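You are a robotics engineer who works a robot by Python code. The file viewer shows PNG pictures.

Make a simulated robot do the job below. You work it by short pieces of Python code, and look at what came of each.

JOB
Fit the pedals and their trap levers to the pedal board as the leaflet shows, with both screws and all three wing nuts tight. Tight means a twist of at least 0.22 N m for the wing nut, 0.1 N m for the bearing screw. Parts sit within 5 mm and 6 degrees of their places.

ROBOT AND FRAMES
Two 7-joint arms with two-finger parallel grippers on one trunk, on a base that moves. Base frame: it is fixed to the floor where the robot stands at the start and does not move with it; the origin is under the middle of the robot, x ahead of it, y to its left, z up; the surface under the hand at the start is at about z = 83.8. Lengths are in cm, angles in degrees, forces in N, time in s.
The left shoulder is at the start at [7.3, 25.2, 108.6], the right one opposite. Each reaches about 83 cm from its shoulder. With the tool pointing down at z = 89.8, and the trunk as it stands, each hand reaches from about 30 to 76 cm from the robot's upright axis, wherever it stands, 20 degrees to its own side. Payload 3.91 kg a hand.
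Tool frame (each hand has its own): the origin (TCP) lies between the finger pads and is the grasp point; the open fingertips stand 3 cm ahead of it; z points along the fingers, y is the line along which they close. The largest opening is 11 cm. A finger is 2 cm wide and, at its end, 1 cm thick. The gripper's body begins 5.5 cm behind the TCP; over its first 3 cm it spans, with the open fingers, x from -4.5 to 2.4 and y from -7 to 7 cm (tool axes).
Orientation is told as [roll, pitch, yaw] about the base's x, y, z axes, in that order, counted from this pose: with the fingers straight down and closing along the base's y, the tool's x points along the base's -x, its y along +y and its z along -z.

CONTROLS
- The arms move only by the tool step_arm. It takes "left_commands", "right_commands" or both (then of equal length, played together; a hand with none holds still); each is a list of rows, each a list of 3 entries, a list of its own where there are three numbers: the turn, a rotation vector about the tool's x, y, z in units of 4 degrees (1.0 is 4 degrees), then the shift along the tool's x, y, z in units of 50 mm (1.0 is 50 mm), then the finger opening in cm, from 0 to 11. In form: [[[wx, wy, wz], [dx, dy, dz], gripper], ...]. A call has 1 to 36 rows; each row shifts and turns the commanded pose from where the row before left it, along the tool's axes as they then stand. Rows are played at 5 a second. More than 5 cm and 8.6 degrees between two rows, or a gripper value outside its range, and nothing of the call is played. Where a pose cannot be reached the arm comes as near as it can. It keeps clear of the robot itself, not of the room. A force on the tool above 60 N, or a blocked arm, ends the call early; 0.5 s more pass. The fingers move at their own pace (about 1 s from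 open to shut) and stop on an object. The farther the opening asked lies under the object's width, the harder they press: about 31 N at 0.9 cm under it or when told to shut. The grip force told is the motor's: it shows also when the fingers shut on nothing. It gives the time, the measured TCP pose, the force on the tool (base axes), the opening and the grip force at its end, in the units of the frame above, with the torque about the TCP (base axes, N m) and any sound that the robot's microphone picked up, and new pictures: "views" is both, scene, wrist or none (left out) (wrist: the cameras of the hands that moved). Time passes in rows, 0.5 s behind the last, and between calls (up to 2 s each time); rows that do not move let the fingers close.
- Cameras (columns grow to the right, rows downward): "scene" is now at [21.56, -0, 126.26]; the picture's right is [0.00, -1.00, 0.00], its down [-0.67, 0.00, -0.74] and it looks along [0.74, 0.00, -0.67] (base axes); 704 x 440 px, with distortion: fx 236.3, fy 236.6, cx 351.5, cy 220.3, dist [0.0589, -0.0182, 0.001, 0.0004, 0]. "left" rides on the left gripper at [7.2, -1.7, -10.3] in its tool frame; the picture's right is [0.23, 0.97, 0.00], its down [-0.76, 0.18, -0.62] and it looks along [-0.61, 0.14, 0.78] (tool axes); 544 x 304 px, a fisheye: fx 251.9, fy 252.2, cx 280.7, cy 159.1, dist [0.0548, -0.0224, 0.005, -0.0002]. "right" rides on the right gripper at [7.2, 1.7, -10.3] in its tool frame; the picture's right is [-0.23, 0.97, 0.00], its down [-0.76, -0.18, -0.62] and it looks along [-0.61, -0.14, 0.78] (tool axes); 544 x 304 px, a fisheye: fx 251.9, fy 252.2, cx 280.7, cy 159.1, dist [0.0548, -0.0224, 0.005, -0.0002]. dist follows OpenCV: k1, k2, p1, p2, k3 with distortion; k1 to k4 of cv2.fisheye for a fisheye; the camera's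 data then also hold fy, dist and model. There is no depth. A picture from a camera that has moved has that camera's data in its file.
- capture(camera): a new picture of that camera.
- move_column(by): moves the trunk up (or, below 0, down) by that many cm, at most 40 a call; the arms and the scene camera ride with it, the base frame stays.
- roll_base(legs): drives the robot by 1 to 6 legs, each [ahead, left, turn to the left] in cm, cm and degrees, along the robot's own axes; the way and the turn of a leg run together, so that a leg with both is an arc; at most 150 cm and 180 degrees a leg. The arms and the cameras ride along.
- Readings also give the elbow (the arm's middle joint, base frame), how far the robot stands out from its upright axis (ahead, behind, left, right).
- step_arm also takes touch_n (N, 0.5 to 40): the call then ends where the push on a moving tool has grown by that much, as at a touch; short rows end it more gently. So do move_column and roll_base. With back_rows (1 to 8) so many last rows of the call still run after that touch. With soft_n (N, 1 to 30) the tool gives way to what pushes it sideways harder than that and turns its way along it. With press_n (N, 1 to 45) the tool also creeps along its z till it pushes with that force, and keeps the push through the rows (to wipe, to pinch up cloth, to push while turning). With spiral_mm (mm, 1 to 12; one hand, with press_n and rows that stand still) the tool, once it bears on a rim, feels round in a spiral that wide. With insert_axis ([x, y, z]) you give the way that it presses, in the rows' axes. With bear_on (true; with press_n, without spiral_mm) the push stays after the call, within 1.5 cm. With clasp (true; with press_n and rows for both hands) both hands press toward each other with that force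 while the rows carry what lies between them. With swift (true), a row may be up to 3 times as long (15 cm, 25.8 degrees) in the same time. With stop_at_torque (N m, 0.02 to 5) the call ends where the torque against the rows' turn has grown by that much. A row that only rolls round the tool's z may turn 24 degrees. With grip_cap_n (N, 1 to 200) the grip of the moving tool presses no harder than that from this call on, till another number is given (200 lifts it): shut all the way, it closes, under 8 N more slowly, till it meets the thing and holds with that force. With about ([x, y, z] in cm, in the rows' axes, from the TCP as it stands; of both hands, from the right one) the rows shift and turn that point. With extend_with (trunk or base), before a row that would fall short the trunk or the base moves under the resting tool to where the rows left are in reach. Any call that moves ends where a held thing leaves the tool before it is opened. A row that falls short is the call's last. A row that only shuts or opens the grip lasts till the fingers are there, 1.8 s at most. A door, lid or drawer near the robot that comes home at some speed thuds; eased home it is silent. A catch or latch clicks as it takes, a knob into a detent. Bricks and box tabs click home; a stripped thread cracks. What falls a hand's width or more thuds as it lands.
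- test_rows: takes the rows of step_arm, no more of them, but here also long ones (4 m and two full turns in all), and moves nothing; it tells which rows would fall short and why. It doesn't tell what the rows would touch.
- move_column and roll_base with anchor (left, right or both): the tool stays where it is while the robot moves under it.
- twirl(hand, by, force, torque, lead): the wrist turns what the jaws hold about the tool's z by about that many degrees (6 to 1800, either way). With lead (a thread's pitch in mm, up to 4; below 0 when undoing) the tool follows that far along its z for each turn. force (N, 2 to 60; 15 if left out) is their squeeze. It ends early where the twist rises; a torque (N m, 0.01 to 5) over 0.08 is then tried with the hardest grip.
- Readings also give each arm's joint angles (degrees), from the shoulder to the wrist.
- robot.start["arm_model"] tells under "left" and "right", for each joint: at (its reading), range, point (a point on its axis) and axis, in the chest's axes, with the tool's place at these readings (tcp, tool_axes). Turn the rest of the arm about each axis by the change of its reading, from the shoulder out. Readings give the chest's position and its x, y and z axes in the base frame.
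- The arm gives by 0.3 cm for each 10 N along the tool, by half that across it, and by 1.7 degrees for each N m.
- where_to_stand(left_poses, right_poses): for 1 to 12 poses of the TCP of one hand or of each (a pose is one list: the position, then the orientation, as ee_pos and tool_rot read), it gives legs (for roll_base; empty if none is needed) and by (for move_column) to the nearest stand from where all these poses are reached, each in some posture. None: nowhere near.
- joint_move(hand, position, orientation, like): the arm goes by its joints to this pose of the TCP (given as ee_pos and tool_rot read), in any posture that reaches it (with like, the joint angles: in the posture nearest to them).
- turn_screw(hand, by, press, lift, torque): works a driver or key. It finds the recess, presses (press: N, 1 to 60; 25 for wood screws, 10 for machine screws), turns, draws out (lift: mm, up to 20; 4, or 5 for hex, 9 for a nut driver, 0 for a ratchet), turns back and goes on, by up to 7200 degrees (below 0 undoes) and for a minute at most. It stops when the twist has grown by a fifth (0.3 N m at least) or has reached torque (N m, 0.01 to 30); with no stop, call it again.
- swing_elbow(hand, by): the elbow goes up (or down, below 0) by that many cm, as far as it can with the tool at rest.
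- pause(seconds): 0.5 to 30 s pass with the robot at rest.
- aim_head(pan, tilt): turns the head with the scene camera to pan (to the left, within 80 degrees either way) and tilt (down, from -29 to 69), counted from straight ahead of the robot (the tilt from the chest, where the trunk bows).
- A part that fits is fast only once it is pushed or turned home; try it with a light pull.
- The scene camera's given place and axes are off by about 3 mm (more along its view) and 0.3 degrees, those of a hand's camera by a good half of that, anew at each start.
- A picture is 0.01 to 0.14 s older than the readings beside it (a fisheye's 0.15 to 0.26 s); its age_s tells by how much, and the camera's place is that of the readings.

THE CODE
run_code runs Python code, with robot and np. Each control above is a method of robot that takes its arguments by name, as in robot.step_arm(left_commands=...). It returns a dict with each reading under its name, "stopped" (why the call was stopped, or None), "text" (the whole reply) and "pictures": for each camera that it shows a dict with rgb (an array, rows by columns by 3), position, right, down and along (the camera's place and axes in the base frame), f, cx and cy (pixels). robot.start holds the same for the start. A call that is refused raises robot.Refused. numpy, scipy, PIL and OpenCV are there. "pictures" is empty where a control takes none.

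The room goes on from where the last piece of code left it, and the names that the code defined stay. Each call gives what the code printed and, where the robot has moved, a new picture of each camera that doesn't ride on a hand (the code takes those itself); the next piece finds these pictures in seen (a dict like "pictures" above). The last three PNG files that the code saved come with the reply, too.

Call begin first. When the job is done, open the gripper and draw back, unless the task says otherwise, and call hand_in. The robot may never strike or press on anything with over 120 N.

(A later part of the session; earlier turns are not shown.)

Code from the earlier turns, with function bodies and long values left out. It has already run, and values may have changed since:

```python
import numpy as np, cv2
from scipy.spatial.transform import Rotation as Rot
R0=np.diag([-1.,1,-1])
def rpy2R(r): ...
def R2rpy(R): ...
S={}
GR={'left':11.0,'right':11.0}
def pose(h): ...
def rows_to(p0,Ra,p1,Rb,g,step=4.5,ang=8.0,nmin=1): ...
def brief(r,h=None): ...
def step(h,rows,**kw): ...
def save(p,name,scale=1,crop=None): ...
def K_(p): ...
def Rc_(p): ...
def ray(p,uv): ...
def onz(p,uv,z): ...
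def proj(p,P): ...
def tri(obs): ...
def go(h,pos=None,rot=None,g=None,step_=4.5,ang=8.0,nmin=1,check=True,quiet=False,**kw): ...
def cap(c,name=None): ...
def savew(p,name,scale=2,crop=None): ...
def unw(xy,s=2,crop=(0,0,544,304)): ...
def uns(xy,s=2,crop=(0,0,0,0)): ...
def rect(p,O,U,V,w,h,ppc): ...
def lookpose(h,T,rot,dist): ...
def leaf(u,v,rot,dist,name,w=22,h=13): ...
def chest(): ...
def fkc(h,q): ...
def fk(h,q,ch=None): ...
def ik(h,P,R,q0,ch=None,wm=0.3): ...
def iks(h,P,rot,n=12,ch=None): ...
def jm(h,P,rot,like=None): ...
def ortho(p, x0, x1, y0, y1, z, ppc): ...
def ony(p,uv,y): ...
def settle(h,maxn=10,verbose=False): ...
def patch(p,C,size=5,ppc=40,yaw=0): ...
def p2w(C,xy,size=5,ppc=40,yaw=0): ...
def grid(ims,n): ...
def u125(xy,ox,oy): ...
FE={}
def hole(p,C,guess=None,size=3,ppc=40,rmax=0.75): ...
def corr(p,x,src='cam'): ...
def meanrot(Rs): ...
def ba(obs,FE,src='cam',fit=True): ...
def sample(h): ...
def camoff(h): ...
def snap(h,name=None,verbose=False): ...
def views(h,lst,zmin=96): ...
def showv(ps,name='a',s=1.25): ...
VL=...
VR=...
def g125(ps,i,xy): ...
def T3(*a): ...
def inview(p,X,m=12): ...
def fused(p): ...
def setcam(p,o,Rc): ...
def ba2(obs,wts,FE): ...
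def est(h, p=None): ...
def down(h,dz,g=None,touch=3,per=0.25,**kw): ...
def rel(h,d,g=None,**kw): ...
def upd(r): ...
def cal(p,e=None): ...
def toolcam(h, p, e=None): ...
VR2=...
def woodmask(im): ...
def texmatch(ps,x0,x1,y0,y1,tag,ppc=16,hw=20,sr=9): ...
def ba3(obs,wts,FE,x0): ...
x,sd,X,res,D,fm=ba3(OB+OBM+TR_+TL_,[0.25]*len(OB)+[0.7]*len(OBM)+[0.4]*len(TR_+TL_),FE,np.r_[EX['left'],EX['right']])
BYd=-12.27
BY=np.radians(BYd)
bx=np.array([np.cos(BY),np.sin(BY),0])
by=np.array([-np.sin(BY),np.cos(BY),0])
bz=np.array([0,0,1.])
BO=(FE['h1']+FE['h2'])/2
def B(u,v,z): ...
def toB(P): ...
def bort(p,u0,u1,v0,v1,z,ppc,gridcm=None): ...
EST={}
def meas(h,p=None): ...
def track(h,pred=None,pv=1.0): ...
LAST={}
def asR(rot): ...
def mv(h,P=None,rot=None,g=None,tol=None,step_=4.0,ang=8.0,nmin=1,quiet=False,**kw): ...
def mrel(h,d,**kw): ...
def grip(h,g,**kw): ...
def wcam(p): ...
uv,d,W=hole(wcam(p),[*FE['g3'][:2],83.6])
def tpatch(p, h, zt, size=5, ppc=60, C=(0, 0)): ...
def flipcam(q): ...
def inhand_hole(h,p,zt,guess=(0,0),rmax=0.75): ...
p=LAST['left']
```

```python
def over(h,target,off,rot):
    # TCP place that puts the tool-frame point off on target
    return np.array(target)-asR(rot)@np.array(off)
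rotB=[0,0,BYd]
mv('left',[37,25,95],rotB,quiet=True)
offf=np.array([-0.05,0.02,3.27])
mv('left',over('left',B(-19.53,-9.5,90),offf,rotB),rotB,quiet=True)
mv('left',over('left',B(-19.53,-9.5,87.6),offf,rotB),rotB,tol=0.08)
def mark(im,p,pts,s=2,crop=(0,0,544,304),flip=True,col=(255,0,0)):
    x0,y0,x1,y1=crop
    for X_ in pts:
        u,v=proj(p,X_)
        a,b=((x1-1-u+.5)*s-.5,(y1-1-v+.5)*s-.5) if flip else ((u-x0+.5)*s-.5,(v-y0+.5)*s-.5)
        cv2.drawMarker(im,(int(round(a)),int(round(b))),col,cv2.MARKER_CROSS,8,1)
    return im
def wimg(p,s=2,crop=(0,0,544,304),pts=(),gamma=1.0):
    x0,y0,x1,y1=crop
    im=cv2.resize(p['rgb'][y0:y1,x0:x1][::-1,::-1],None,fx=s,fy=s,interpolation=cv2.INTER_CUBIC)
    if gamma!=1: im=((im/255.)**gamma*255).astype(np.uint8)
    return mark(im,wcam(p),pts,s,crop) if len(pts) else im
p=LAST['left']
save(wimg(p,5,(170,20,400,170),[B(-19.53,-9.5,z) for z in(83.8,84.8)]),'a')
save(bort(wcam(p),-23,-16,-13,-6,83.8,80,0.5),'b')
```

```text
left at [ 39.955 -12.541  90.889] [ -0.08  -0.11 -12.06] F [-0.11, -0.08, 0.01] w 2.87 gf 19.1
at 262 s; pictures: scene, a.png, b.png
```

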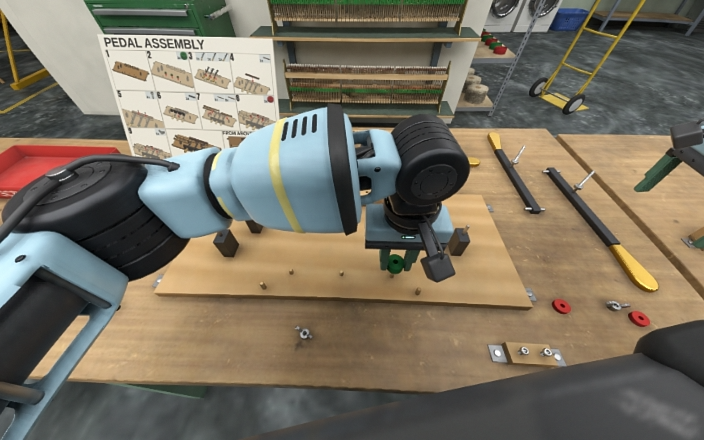

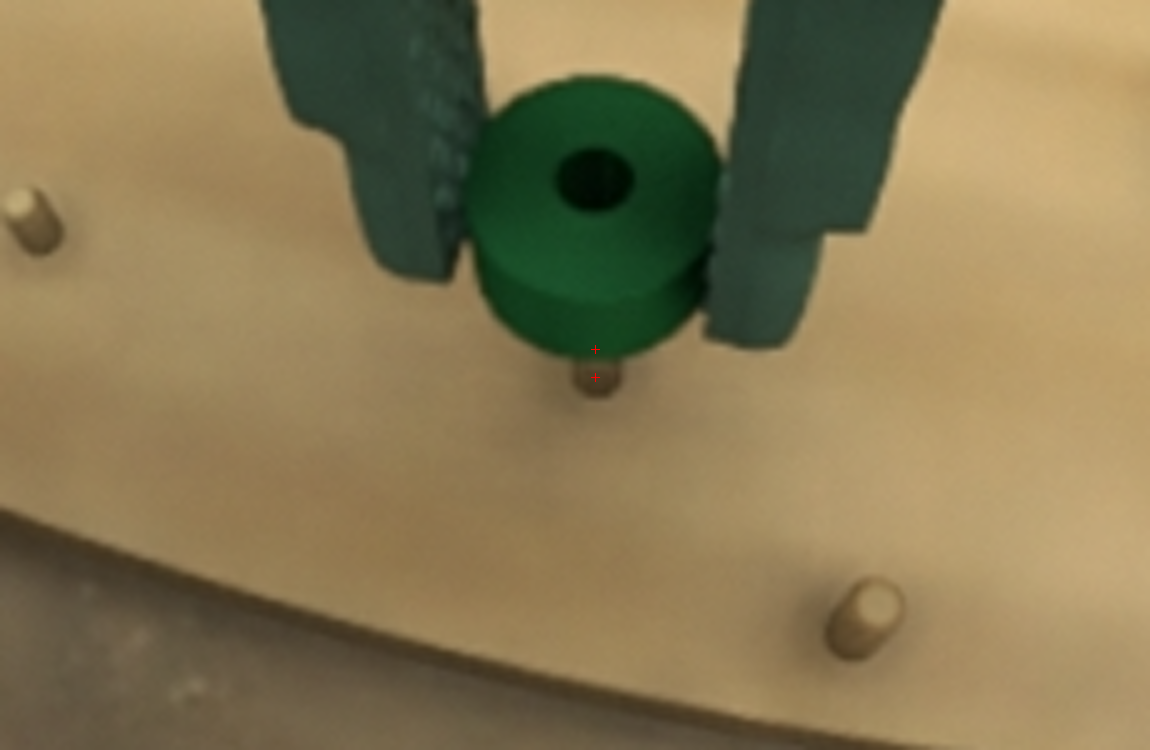

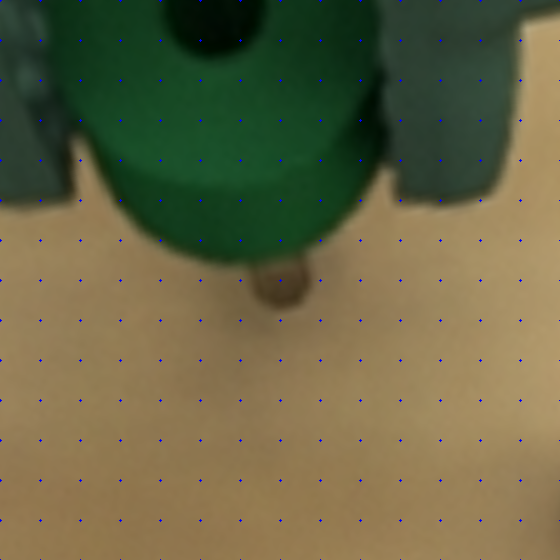

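```python
def dn(h,dz,touch=3,per=0.2,**kw):
    P,R,v=EST[h]; n=int(np.ceil(abs(dz)/per)); d=R.T@np.array([0,0,-dz/n])
    r=step(h,[[[0,0,0],list(map(float,d/5)),GR[h]]]*n,touch_n=touch,**kw)
    track(h) if r['stopped'] else track(h,(P-np.array([0,0,dz]),R),v+0.03**2)
    print(f"{h} at {EST[h][0]} {R2rpy(EST[h][1]).round(2)} F {S.get(h+'_mean force')} M {S[h+'_moment']} w {S[h+'_grip_width']}", 'TOUCH' if r['stopped'] else 'free')
    return r
mv('left',over('left',B(-19.52,-9.51,85.5),offf,rotB),rotB,tol=0.07,step_=1.5)
dn('left',2.0,touch=4)
save(wimg(LAST['left'],4,(170,20,400,170)),'a')
```

```text
left at [ 39.973 -12.543  88.804] [  0.15  -0.   -12.16] F [-0.47, 0.26, -0.31] w 2.87 gf 18.4
   !! stopped in row 7 (left hand) : the force on the tool changed by as much as was asked; the commanded pose now lies on the row's line, as far along as the tool got
left at [ 39.931 -12.531  87.954] [  0.1   -0.13 -12.15] F [0.09, -0.65, 0.09] M [0.01, -0.02, 0.03] w 2.87 TOUCH
at 272 s; pictures: scene, a.png
```

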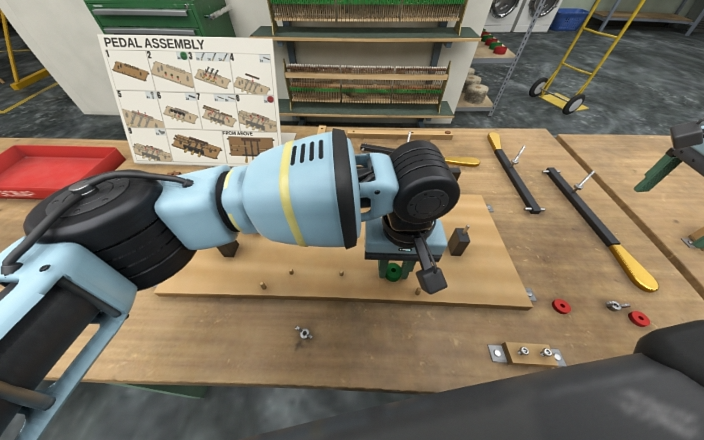

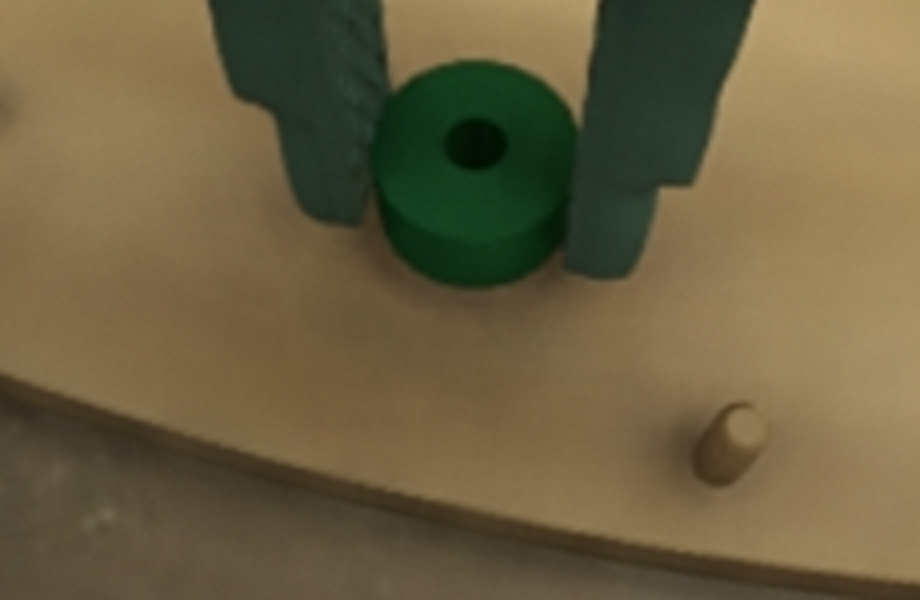

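```python
def upd(r):
    for k,v in r.items():
        if k not in('pictures','text'):
            S[k]=v
            if k not in robot.start and 'joints allow' not in k and 'mean' not in k and not k.startswith('stopped in row'): print('   !!',k,':',v)
    return r
def spiral(h,mm=3,press=6,n=5,**kw):
    r=step(h,[[[0,0,0],[0,0,0],GR[h]]]*n,press_n=press,spiral_mm=mm,**kw)
    print('spiral:',r['stopped'],r[h+'_ee_pos'],r[h+'_force']); track(h)
    print(f"{h} at {EST[h][0]} {R2rpy(EST[h][1]).round(2)} F {S.get(h+'_mean force')} M {S[h+'_moment']} w {S[h+'_grip_width']}")
    return r
r=spiral('left',3,6)
print(toB(EST['left'][0]))
save(wimg(LAST['left'],4,(170,20,400,170)),'a')
```

```text
!! the left tool went since the first touch : [0.15, -0.02, 0.01]
spiral: stopped in row 5 (left hand): it sank and bears again, or is held from two sides; the commanded pose is now the measured one [40.2, -12.59, 87.08] [-1.6, 1.3, 3.4]
left at [ 40.166 -12.567  87.014] [  0.04   0.27 -12.58] F [-2.31, 1.44, 2.88] M [0.0, 0.01, 0.0] w 2.87
[-19.384  -9.484  87.014]
at 281 s; pictures: scene, a.png
```

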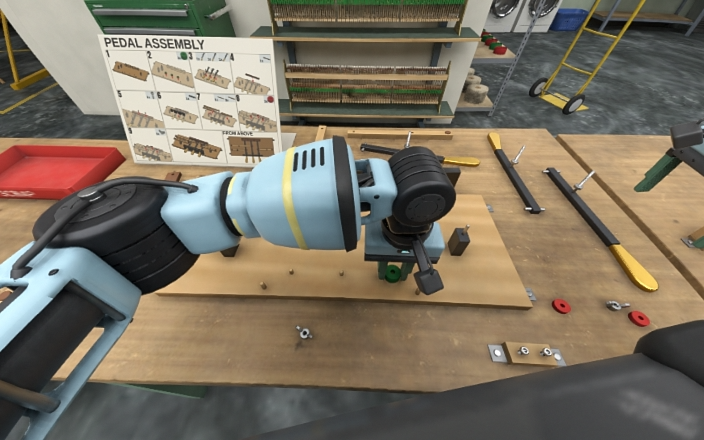

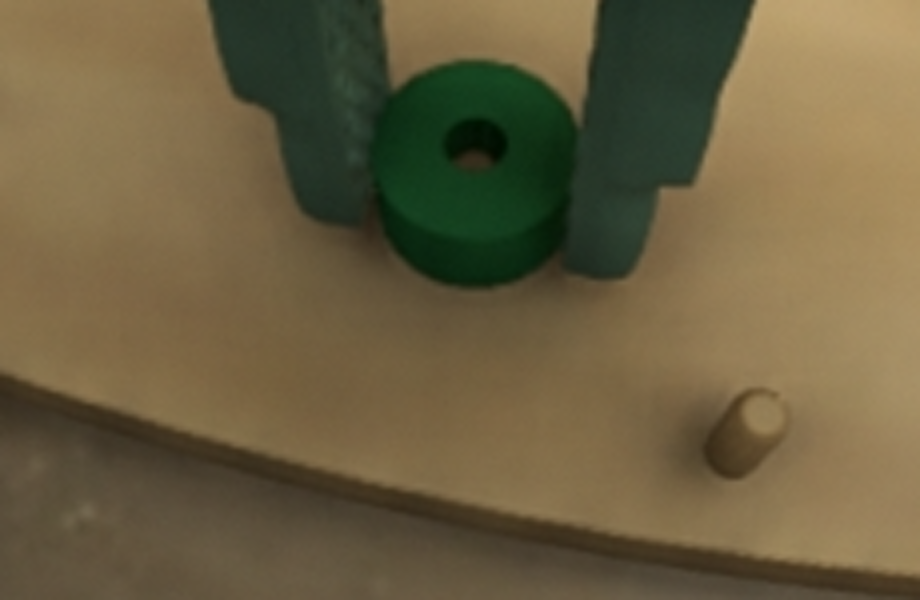

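```python
grip('left',4.5); mrel('left',[0,0,7],step_=2.5,quiet=True)
ims=[wimg(LAST['left'],3,(170,0,400,150))]
def pick_round(h,xy,ztop,zt,dia,gopen,gshut,yaw=BYd,zs=95,rmax=0.75):
    rot=[0,0,yaw]
    mv(h,[xy[0],xy[1],zs],rot,g=gopen,quiet=True)
    mv(h,[xy[0],xy[1],zt+4.5],rot,quiet=True)
    uv,d,W=hole(wcam(LAST[h]),[xy[0],xy[1],ztop],rmax=rmax); print('seen at',W,d)
    assert np.linalg.norm(W[:2]-np.array(xy[:2]))<0.5 and 0.45<d<1.1,'not where expected'
    mv(h,[W[0],W[1],zt],rot,tol=0.08,step_=2)
    uv,d,W2=hole(wcam(LAST[h]),W,rmax=rmax); print('seen at',W2,d)
    assert np.linalg.norm(W2-W)<0.3,'moved'
    grip(h,gshut); z=EST[h][0][2]
    assert abs(S[h+'_grip_width']-dia)<0.4
    mrel(h,[0,0,5],step_=2,quiet=True)
    o,d=inhand_hole(h,LAST[h],z-ztop,rmax=rmax); print('in hand',o,d,'z',z)
    return o,z
def felt(k,v):
    o,z=pick_round('left',FE[k],83.6,85.3,2.9,5.5,2.3)
    off=np.array([o[0]+0.05,o[1]-0.02,z-82])
    mv('left',[38,25,95],rotB,quiet=True)
    mv('left',over('left',B(-19.47,v,91),off,rotB),rotB,quiet=True)
    mv('left',over('left',B(-19.47,v,85.4),off,rotB),rotB,tol=0.07,step_=2)
    dn('left',2.0,touch=4)
    if EST['left'][0][2]>z+1.8+0.25: spiral('left',3,6)
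    print('seat error',EST['left'][0][2]-z-1.8,toB(EST['left'][0]))
felt('g2',0)
ims.append(wimg(LAST['left'],3,(170,0,400,150))); save(np.hstack(ims),'a')
```

```text
grip 4.47 0.0 [0.12, 0.24, -0.23] None
seen at [44.062 37.773 83.6  ] 0.8858239385270185
left at [44.065 37.803 85.25 ] [ -0.09   0.07 -12.13] F [-0.2, -0.09, 0.25] w 5.46 gf 0.0
seen at [44.083 37.759 83.6  ] 0.8946668586974307
grip 2.77 16.4 [0.12, 0.29, 0.18] None
in hand [-0.067  0.038  1.63 ] 0.9059461671500344 z 85.23014588691193
left at [42.071 -3.272 88.689] [ -0.07   0.06 -12.59] F [-0.02, -0.03, -0.09] w 2.77 gf 15.8
left at [42.119 -3.268 86.949] [ -0.12  -0.31 -12.63] F [0.29, 0.15, 0.25] M [0.03, -0.01, 0.02] w 2.77 TOUCH
seat error -0.08161974643877845 [-19.452   0.018  86.949]
at 325 s; pictures: scene, a.png
```

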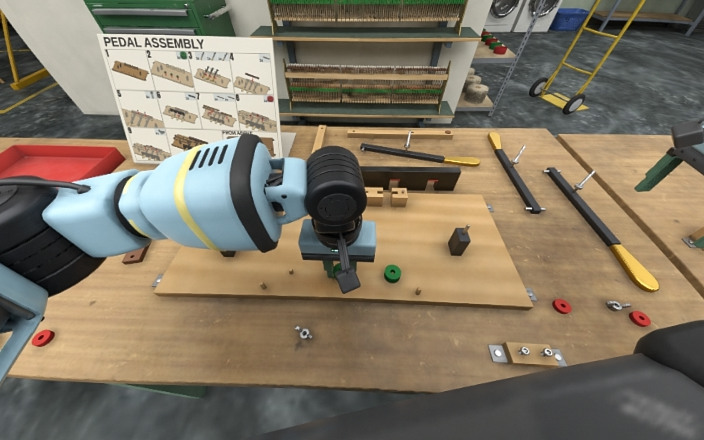

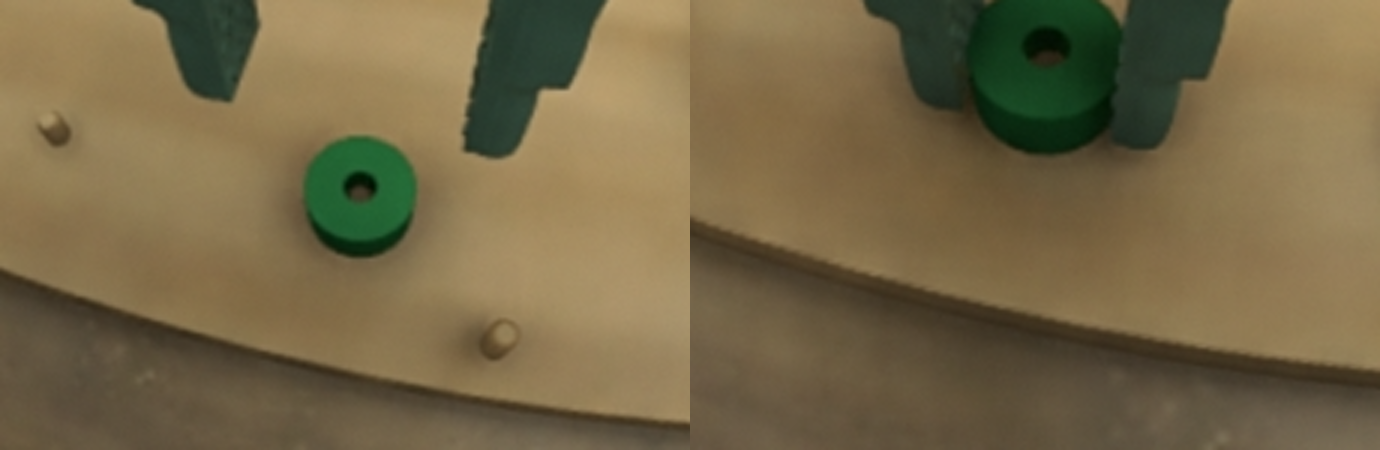

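```python
grip('left',4.5); mrel('left',[0,0,7.5],step_=2.5,quiet=True)
felt('g1',9.5)
save(wimg(LAST['left'],3,(170,0,400,150)),'a')
```

```text
grip 4.5 0.0 [0.15, 0.13, 0.02] None
seen at [40.79  54.075 83.6  ] 0.8728408394732906
left at [40.764 54.086 85.356] [ -0.58   0.32 -12.35] F [0.07, -0.03, 0.09] w 5.48 gf 0.1
seen at [40.877 54.07  83.6  ] 0.8748981961592854
grip 2.91 18.6 [-0.33, 0.15, 0.28] None
in hand [-0.151  0.017  1.783] 0.880024070518361 z 85.38325040177152
left at [43.996  6.055 88.767] [ -0.03  -0.37 -12.16] F [0.27, -0.25, 0.46] w 2.91 gf 19.1
left at [43.854  6.156 88.186] [ -0.06  -0.14 -12.23] F [0.44, -2.26, 1.31] M [-0.07, -0.01, 0.01] w 2.91 TOUCH
   !! the left tool went since the first touch : [0.07, -0.05, -0.93]
spiral: stopped in row 5 (left hand): it sank and bears again, or is held from two sides; the commanded pose is now the measured one [43.93, 6.13, 87.26] [0.3, -0.2, -0.6]
left at [43.926  6.096 87.232] [  0.02   0.25 -12.24] F [-0.01, -0.18, 0.05] M [-0.03, 0.0, -0.03] w 2.91
seat error 0.04912156669479084 [-19.677   9.552  87.232]
at 381 s; pictures: scene, a.png
```

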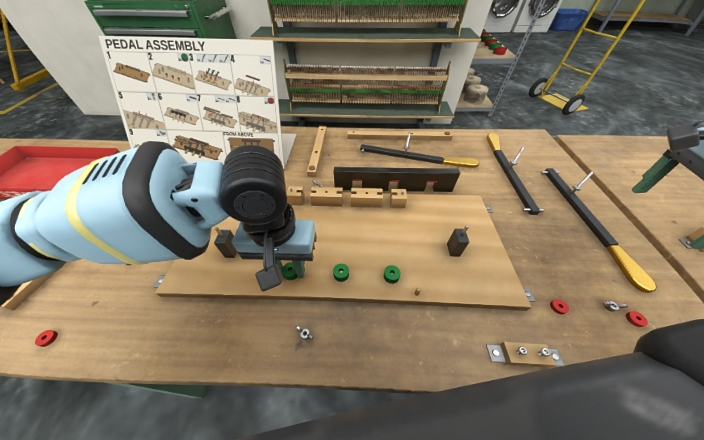

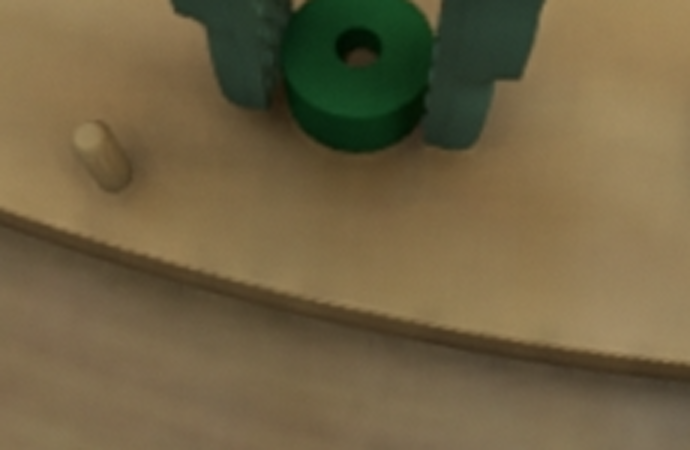

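```python
grip('left',4.5); mrel('left',[0,0,9],step_=2.5,quiet=True)
mv('left',[42,36,100],rotB,quiet=True)
def gort(p,x0,x1,y0,y1,z,ppc,g=1):
    im=ortho(p,x0,x1,y0,y1,z,ppc)
    for a in np.arange(np.ceil(x0),x1+.01,g):
        for b in np.arange(np.ceil(y0),y1+.01,g):
            cv2.circle(im,(int(round((y1-b)*ppc-.5)),int(round((x1-a)*ppc-.5))),1 if (a%5==0 and b%5==0) else 0,(255,0,0) if (a%5==0 and b%5==0) else (0,0,255),-1)
    return im
save(np.hstack([gort(cal(p),26,70,-70,-54,83.4,24) for p in VR2[3:6]]),'a')
```

```text
grip 4.51 0.1 [-0.42, -0.26, -0.23] None
at 394 s; pictures: scene, a.png
```

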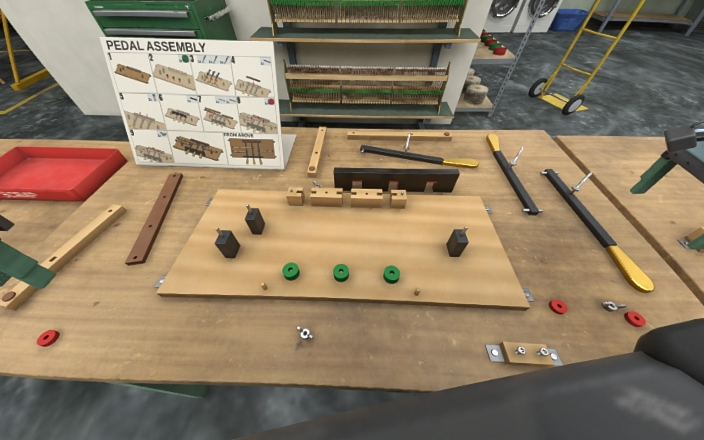

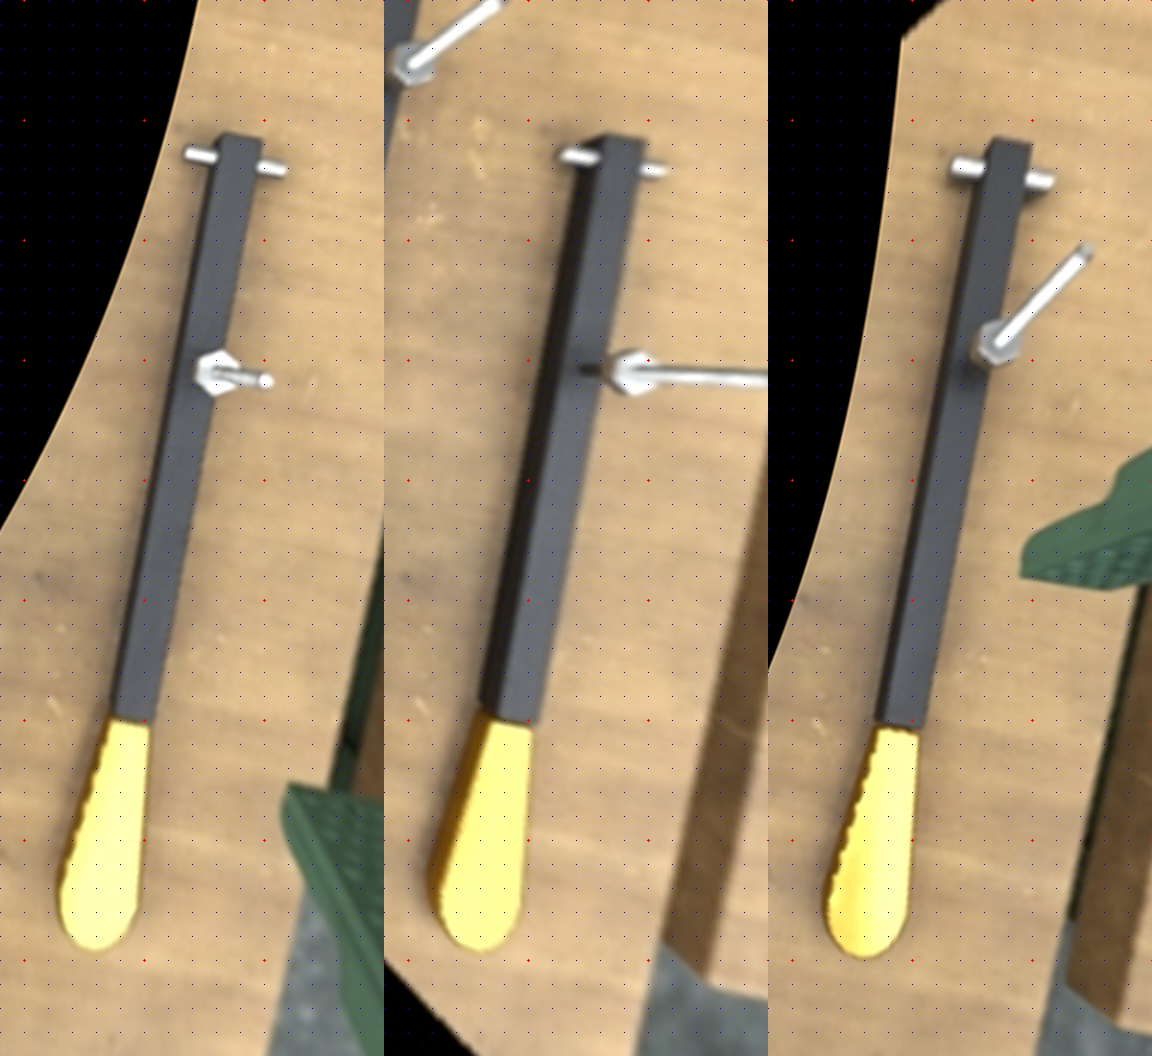

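```python
def o2px(p,xy,x1,y1,z,ppc,ox=0): 
    W=np.array([x1-(xy[1]+.5)/ppc,y1-(xy[0]-ox+.5)/ppc,z]); return (p,proj(p,W))
c3=[cal(p) for p in VR2[3:6]]
def T3o(*xys): return T3(*[o2px(c3[i],xy,70,-54,83.4,24,384*i) for i,xy in enumerate(xys) if xy])
print('stud top');T3o((266,381),None,(1087,250))
print('collar top');T3o((216,373),(633,372),(999,343))
print('pin L');T3o((187,154),(563,155),(955,166))
print('pin R');T3o((286,170),(668,171),(1052,181))
print('bar corner');T3o((262,139),(645,140),(1032,145))
print('bar corner');T3o((154,724),(538,724),(922,730))
def side(p,O,dirx,s0,s1,z0,z1,ppc=30):
    # vertical plane through O along dirx
    O=np.array([O[0],O[1],0.]); dirx=np.array([dirx[0],dirx[1],0.]); dirx/=np.linalg.norm(dirx)
    im=rect(p,O+s0*dirx+[0,0,z1],dirx,[0,0,-1],s1-s0,z1-z0,ppc)
    for a in np.arange(np.ceil(s0),s1+.01):
        for b in np.arange(np.ceil(z0),z1+.01):
            cv2.circle(im,(int(round((a-s0)*ppc-.5)),int(round((z1-b)*ppc-.5))),1,(255,0,0) if (a%5==0 and b%5==0) else (0,0,255),-1)
    return im
save(np.vstack([side(cal(p),[63.3,-63.8],[-np.cos(.17),np.sin(.17)],-3,36,80,93,34) for p in [VR2[0],VR2[4]]]),'a')
```

```text
stud top
[ 54.57  -62.46   89.889] 0.7
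collar top
[ 54.546 -62.448  85.344] 0.8
pin L
[ 63.744 -62.101  82.677] 0.7
pin R
[ 62.965 -66.213  82.928] 0.6
bar corner
[ 64.236 -65.136  83.125] 0.8
bar corner
[ 39.61  -60.567  83.133] 0.7
at 394 s; pictures: a.png
```

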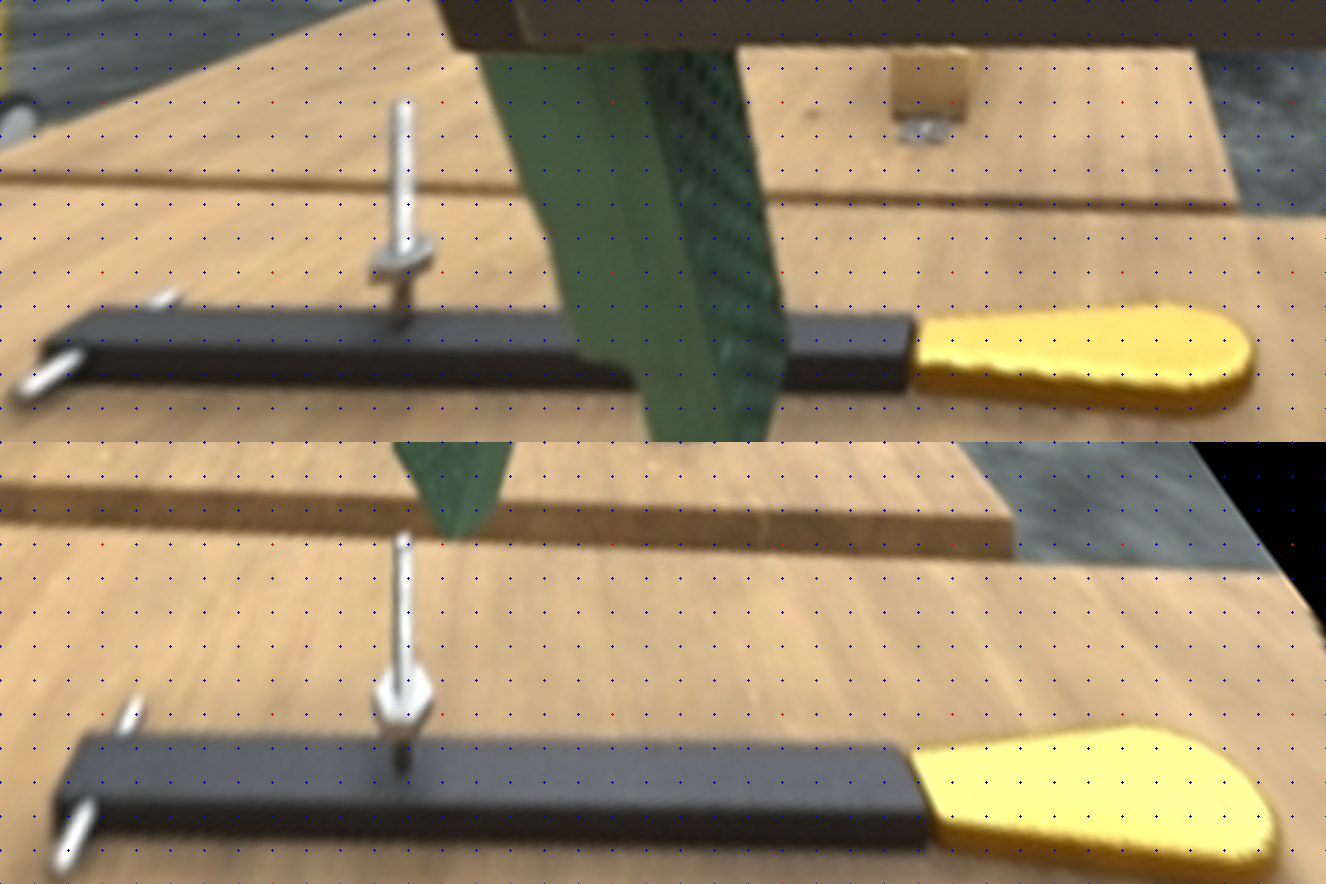

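```python
GR['right']=4.5
mv('right',[46.63,-61.0,97],[0,0,-10.5],g=4.5,quiet=True)
mv('right',[46.63,-61.0,90],[0,0,-10.5],tol=0.1)
print(S['right_joint angles'])
def pframe(p,O,yaw,a0,a1,b0,b1,z,ppc,g=1):
    # top view in a frame at O turned by yaw: up = +a, left = +b
    ea=np.array([np.cos(np.radians(yaw)),np.sin(np.radians(yaw)),0]); eb=np.array([-ea[1],ea[0],0])
    im=rect(p,np.array([O[0],O[1],z])+a1*ea+b1*eb,-eb,-ea,b1-b0,a1-a0,ppc)
    for a in np.arange(np.ceil(a0),a1+.01,g):
        for b in np.arange(np.ceil(b0),b1+.01,g):
            cv2.circle(im,(int(round((b1-b)*ppc-.5)),int(round((a1-a)*ppc-.5))),1,(255,0,0) if (abs(a)<.01 or abs(b)<.01) else (0,120,255),-1)
    return im
save(pframe(wcam(LAST['right']),[46.63,-61.0],-10.5,-9,8,-4,4,83.2,50),'a')
```

```text
right at [ 46.646 -60.975  90.022] [  0.    -0.05 -10.48] F [0.08, 0.34, -0.04] w 4.49 gf 0.1
[101.8, 79.4, -67.5, 79.3, -94.1, 93.4, -170.5]
at 404 s; pictures: scene, a.png
```

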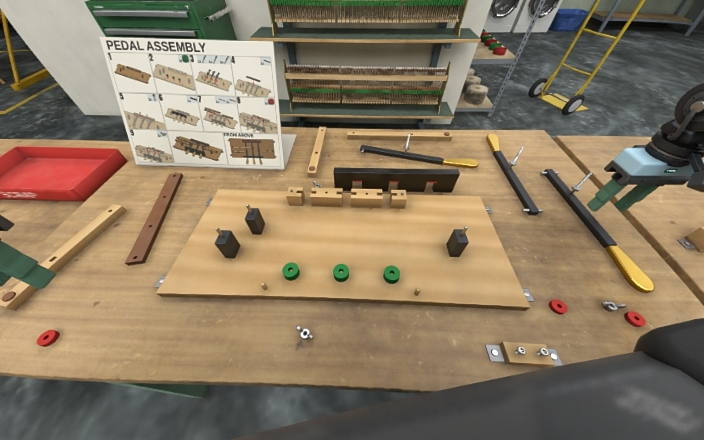

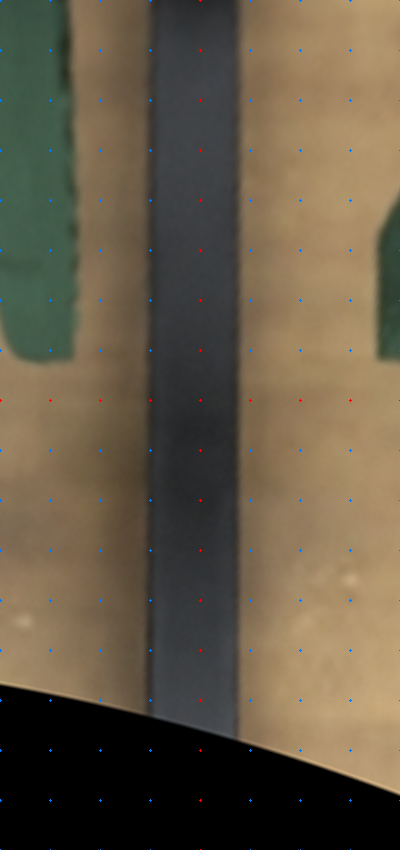

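```python
G=np.array([46.63,-61.0])+0.1*np.array([np.sin(np.radians(10.5)),np.cos(np.radians(10.5))])
mv('right',[*G,96],[0,0,-10.5],quiet=True)
mv('right',[*G,96],[0,0,-100],quiet=True)
mv('right',[*G,96],[0,0,169.5],quiet=True)
mv('right',[*G,90],[0,0,169.5],tol=0.1); print(S['right_joint angles'])
a=pframe(wcam(LAST['right']),G,-10.5,-8,11,-4,4,83.2,50)
b=pframe(wcam(LAST['right']),G,-10.5,-8,11,-4,4,85.35,50)
save(np.hstack([a,b]),'a')
```

```text
right at [ 46.676 -60.844  89.974] [  0.09  -0.07 169.55] F [-0.01, -0.17, 0.16] w 4.49 gf 0.1
[100.6, 78.9, -65.8, 79.0, -94.6, 94.0, 9.5]
at 420 s; pictures: scene, a.png
```

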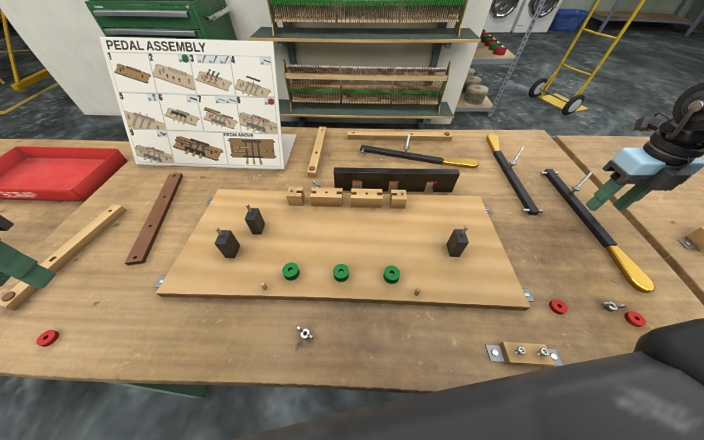

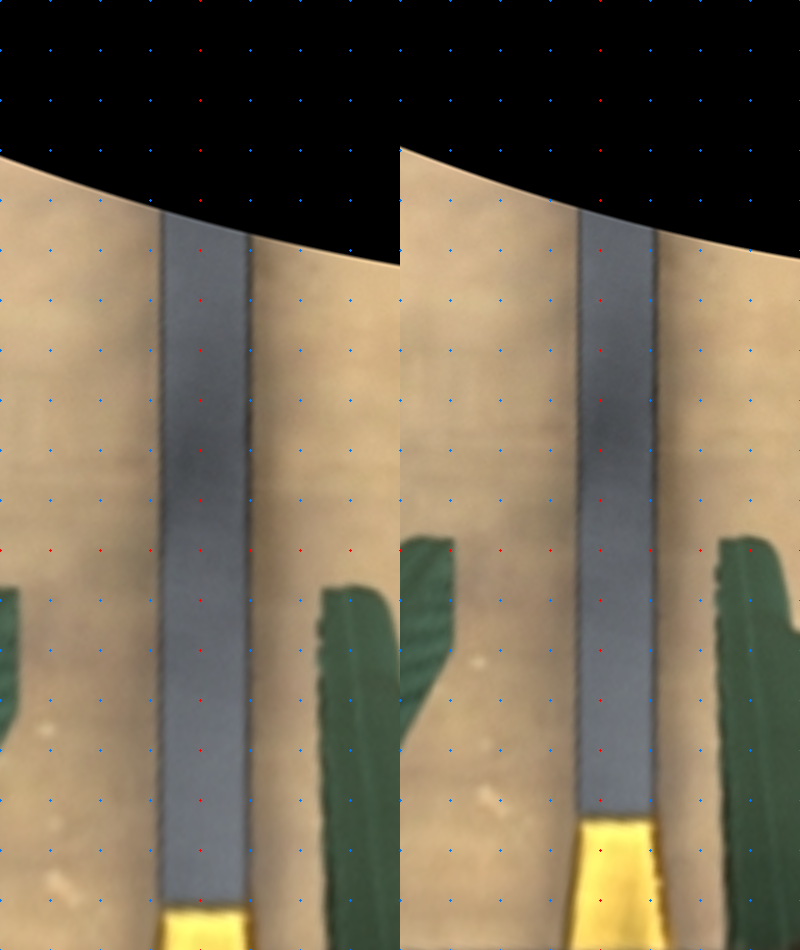

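```python
G2=G-0.05*np.array([np.sin(np.radians(10.5)),np.cos(np.radians(10.5))])
mv('right',[*G2,85.2],[0,0,169.5],tol=0.08,step_=1.5)
grip('right',0); ZG=EST['right'][0].copy(); print(ZG)
mrel('right',[0,0,1.5],step_=0.5); print(S['right_moment'])
upd(robot.pause(seconds=2)); print(S['right_mean force'],S['right_moment'])
save(wimg(LAST['right'],2),'a')
```

```text
right at [ 46.629 -60.994  85.203] [ -0.2   -0.18 169.55] F [0.26, 0.12, -0.04] w 4.49 gf 0.0
grip 1.77 30.4 [-0.28, -1.1, -0.08] None
[ 46.639 -61.012  85.163]
right at [ 46.616 -61.024  86.683] [  0.08  -0.1  169.5 ] F [0.05, -0.09, -7.76] w 1.77 gf 30.8
[0.03, 0.01, 0.01]
[-0.06, -0.05, -7.53] [-0.03, -0.02, -0.01]
at 439 s; pictures: scene, a.png
```

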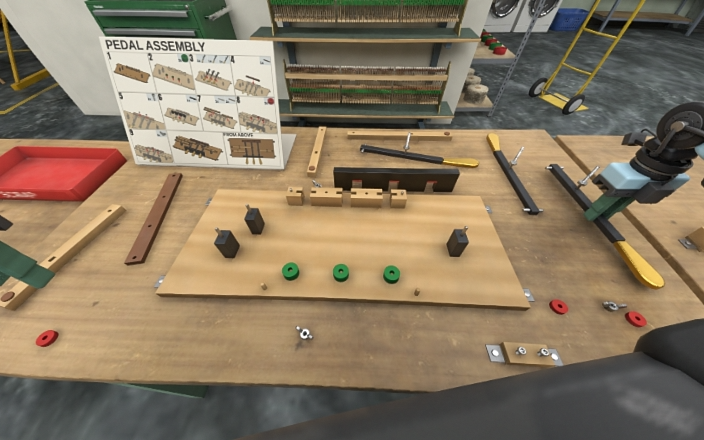

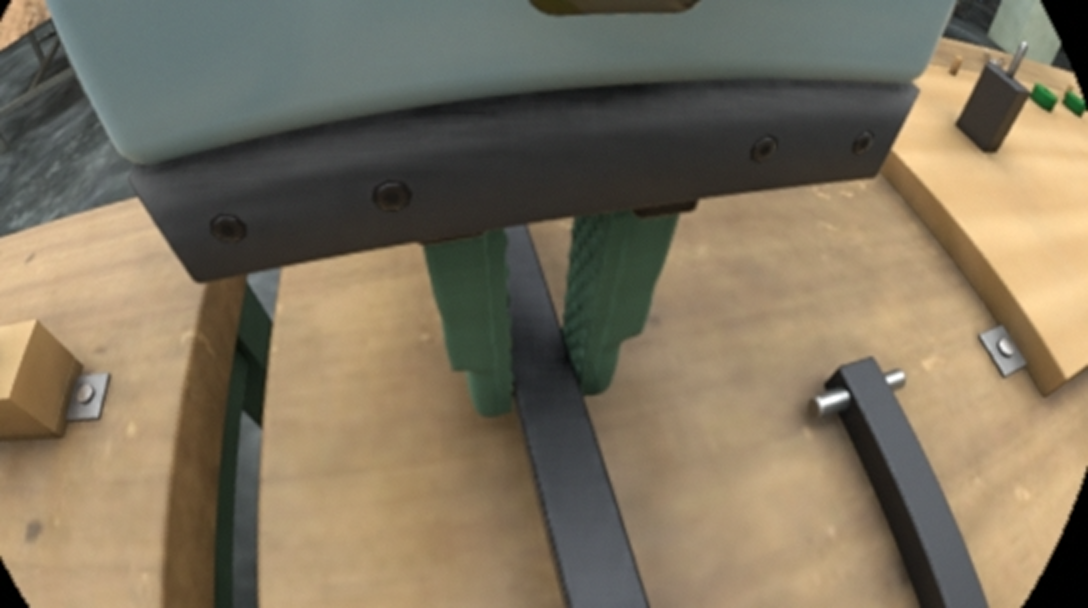

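```python
rotP=[0,0,BYd+180]
mrel('right',[0,0,11],step_=2,quiet=True)
mv('right',B(-17,0,97.7),rotP,step_=2.5,quiet=True)
mv('right',B(-17,0,91.3),rotP,step_=1.5,tol=0.08)
mv('left',B(0,25,101),[0,0,BYd-90],g=11,quiet=True)
mv('left',B(3,5,96),[0,0,BYd-90],g=11)
pl=LAST['left']; track('right',EST['right'][:2],0.04**2); print(toB(EST['right'][0]))
save(wimg(pl,2.5),'a')
save(bort(wcam(pl),-5,4,-5,5,88.7,80,0.5),'b')
```

```text
right at [44.539 -3.768 91.328] [  0.04   0.1  167.7 ] F [-0.02, 0.09, -7.48] w 1.77 gf 30.8
Traceback (most recent call last):
  File "code48", line 7, in <module>
    mv('left',B(3,5,96),[0,0,BYd-90],g=11)
    ~~^^^^^^^^^^^^^^^^^^^^^^^^^^^^^^^^^^^^
  File "code36", line 25, in mv
    if 'would fall short' in t['text']: raise RuntimeError('NOT MOVED: '+t['text'])
                                        ^^^^^^^^^^^^^^^^^^^^^^^^^^^^^^^^^^^^^^^^^^^
RuntimeError: NOT MOVED: left hand would fall short: row 6 (row 6: the arm would meet the robot's body; short by 3.1 cm and 0.0 degrees; no clear posture reaches the last pose from here; it does with the base 10.0 cm ahead and 0.0 to the left; it does with the tool turned by [-6.0, -29.0, 0.0] degrees about the base axes; with extend_with the robot looks for a place from which the rows are in reach)
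at 460 s; pictures: scene
```

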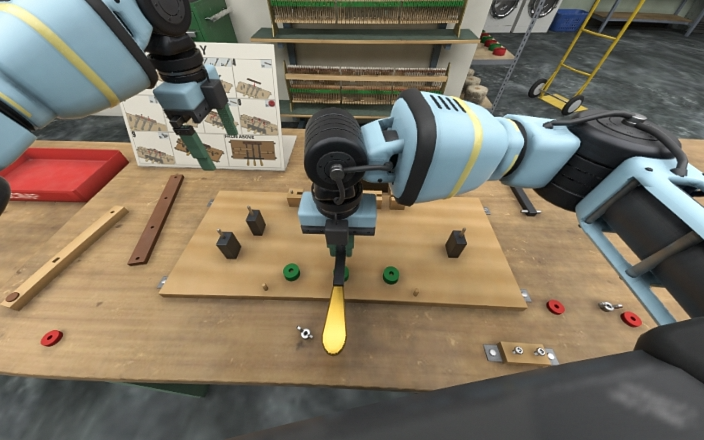

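```python
rot=[0,-22,BYd-90]; P=lookpose('left',B(0,0,88),rot,21); print(toB(P))
mv('left',P,rot,g=11)
pl=LAST['left']; track('right',EST['right'][:2],0.04**2); print(toB(EST['right'][0]))
save(wimg(pl,2.5),'a')
save(np.hstack([bort(wcam(pl),-4,3,-4,4,z,80,0.5) for z in(88.75,87)]),'b')
```

```text
[ 0.021  2.269 97.708]
left at [61.691 -5.342 97.833] [  -0.15  -21.65 -102.16] F [0.21, -0.07, 0.05] w 11.0 gf 0.1
[-16.992   0.061  91.325]
at 465 s; pictures: scene, a.png, b.png
```

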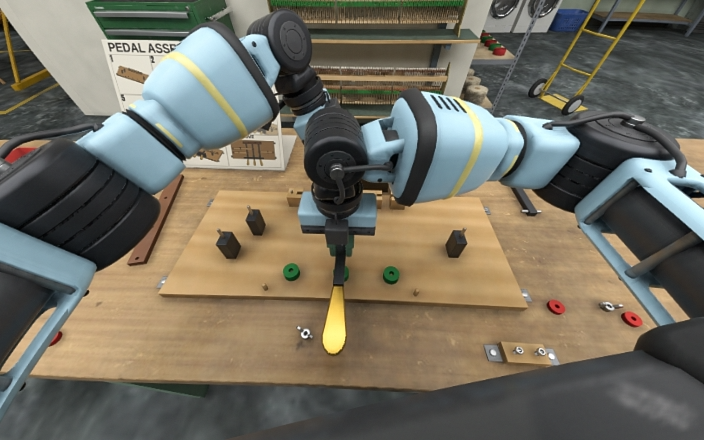

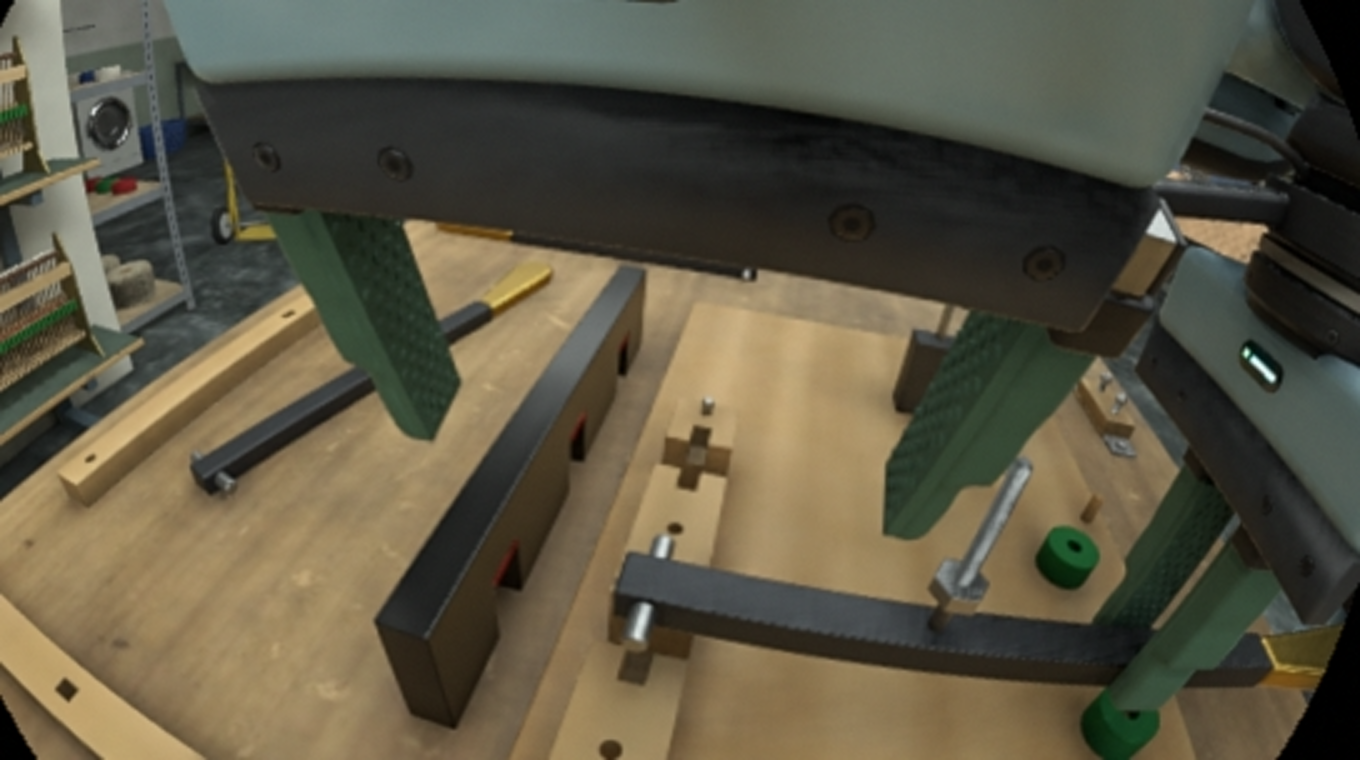

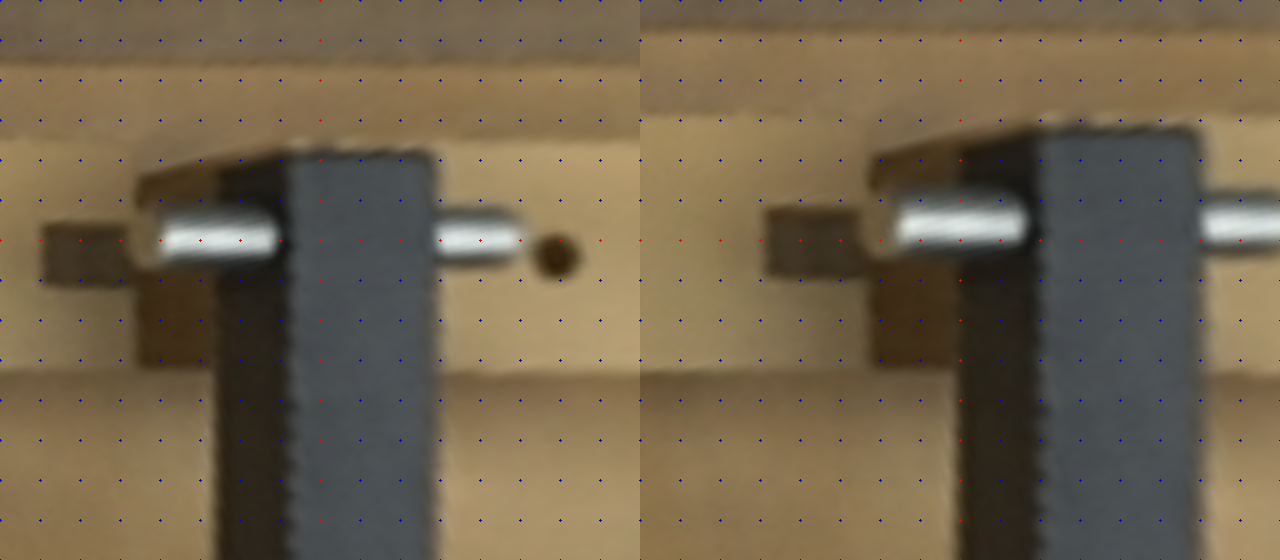

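```python
mv('right',B(-17.03,0,90.6),rotP,tol=0.07,step_=0.5)
pl=snap('left'); save(np.hstack([bort(wcam(pl),-3,3,-4,4,z,70,0.5) for z in(88.64,87)]),'a')
dn('right',0.8,touch=2.5,per=0.1)
pl=snap('left'); save(np.hstack([bort(wcam(pl),-3,3,-4,4,z,70,0.5) for z in(87.84,87)]),'b')
```

```text
right at [44.461 -3.806 90.551] [ -0.01   0.18 167.7 ] F [0.29, 0.0, -7.54] w 1.77 gf 31.8
right at [44.416 -3.819 89.756] [  0.06   0.13 167.7 ] F [-0.02, -0.08, -7.22] M [0.0, -0.02, 0.03] w 1.77 free
at 473 s; pictures: scene, a.png, b.png
```

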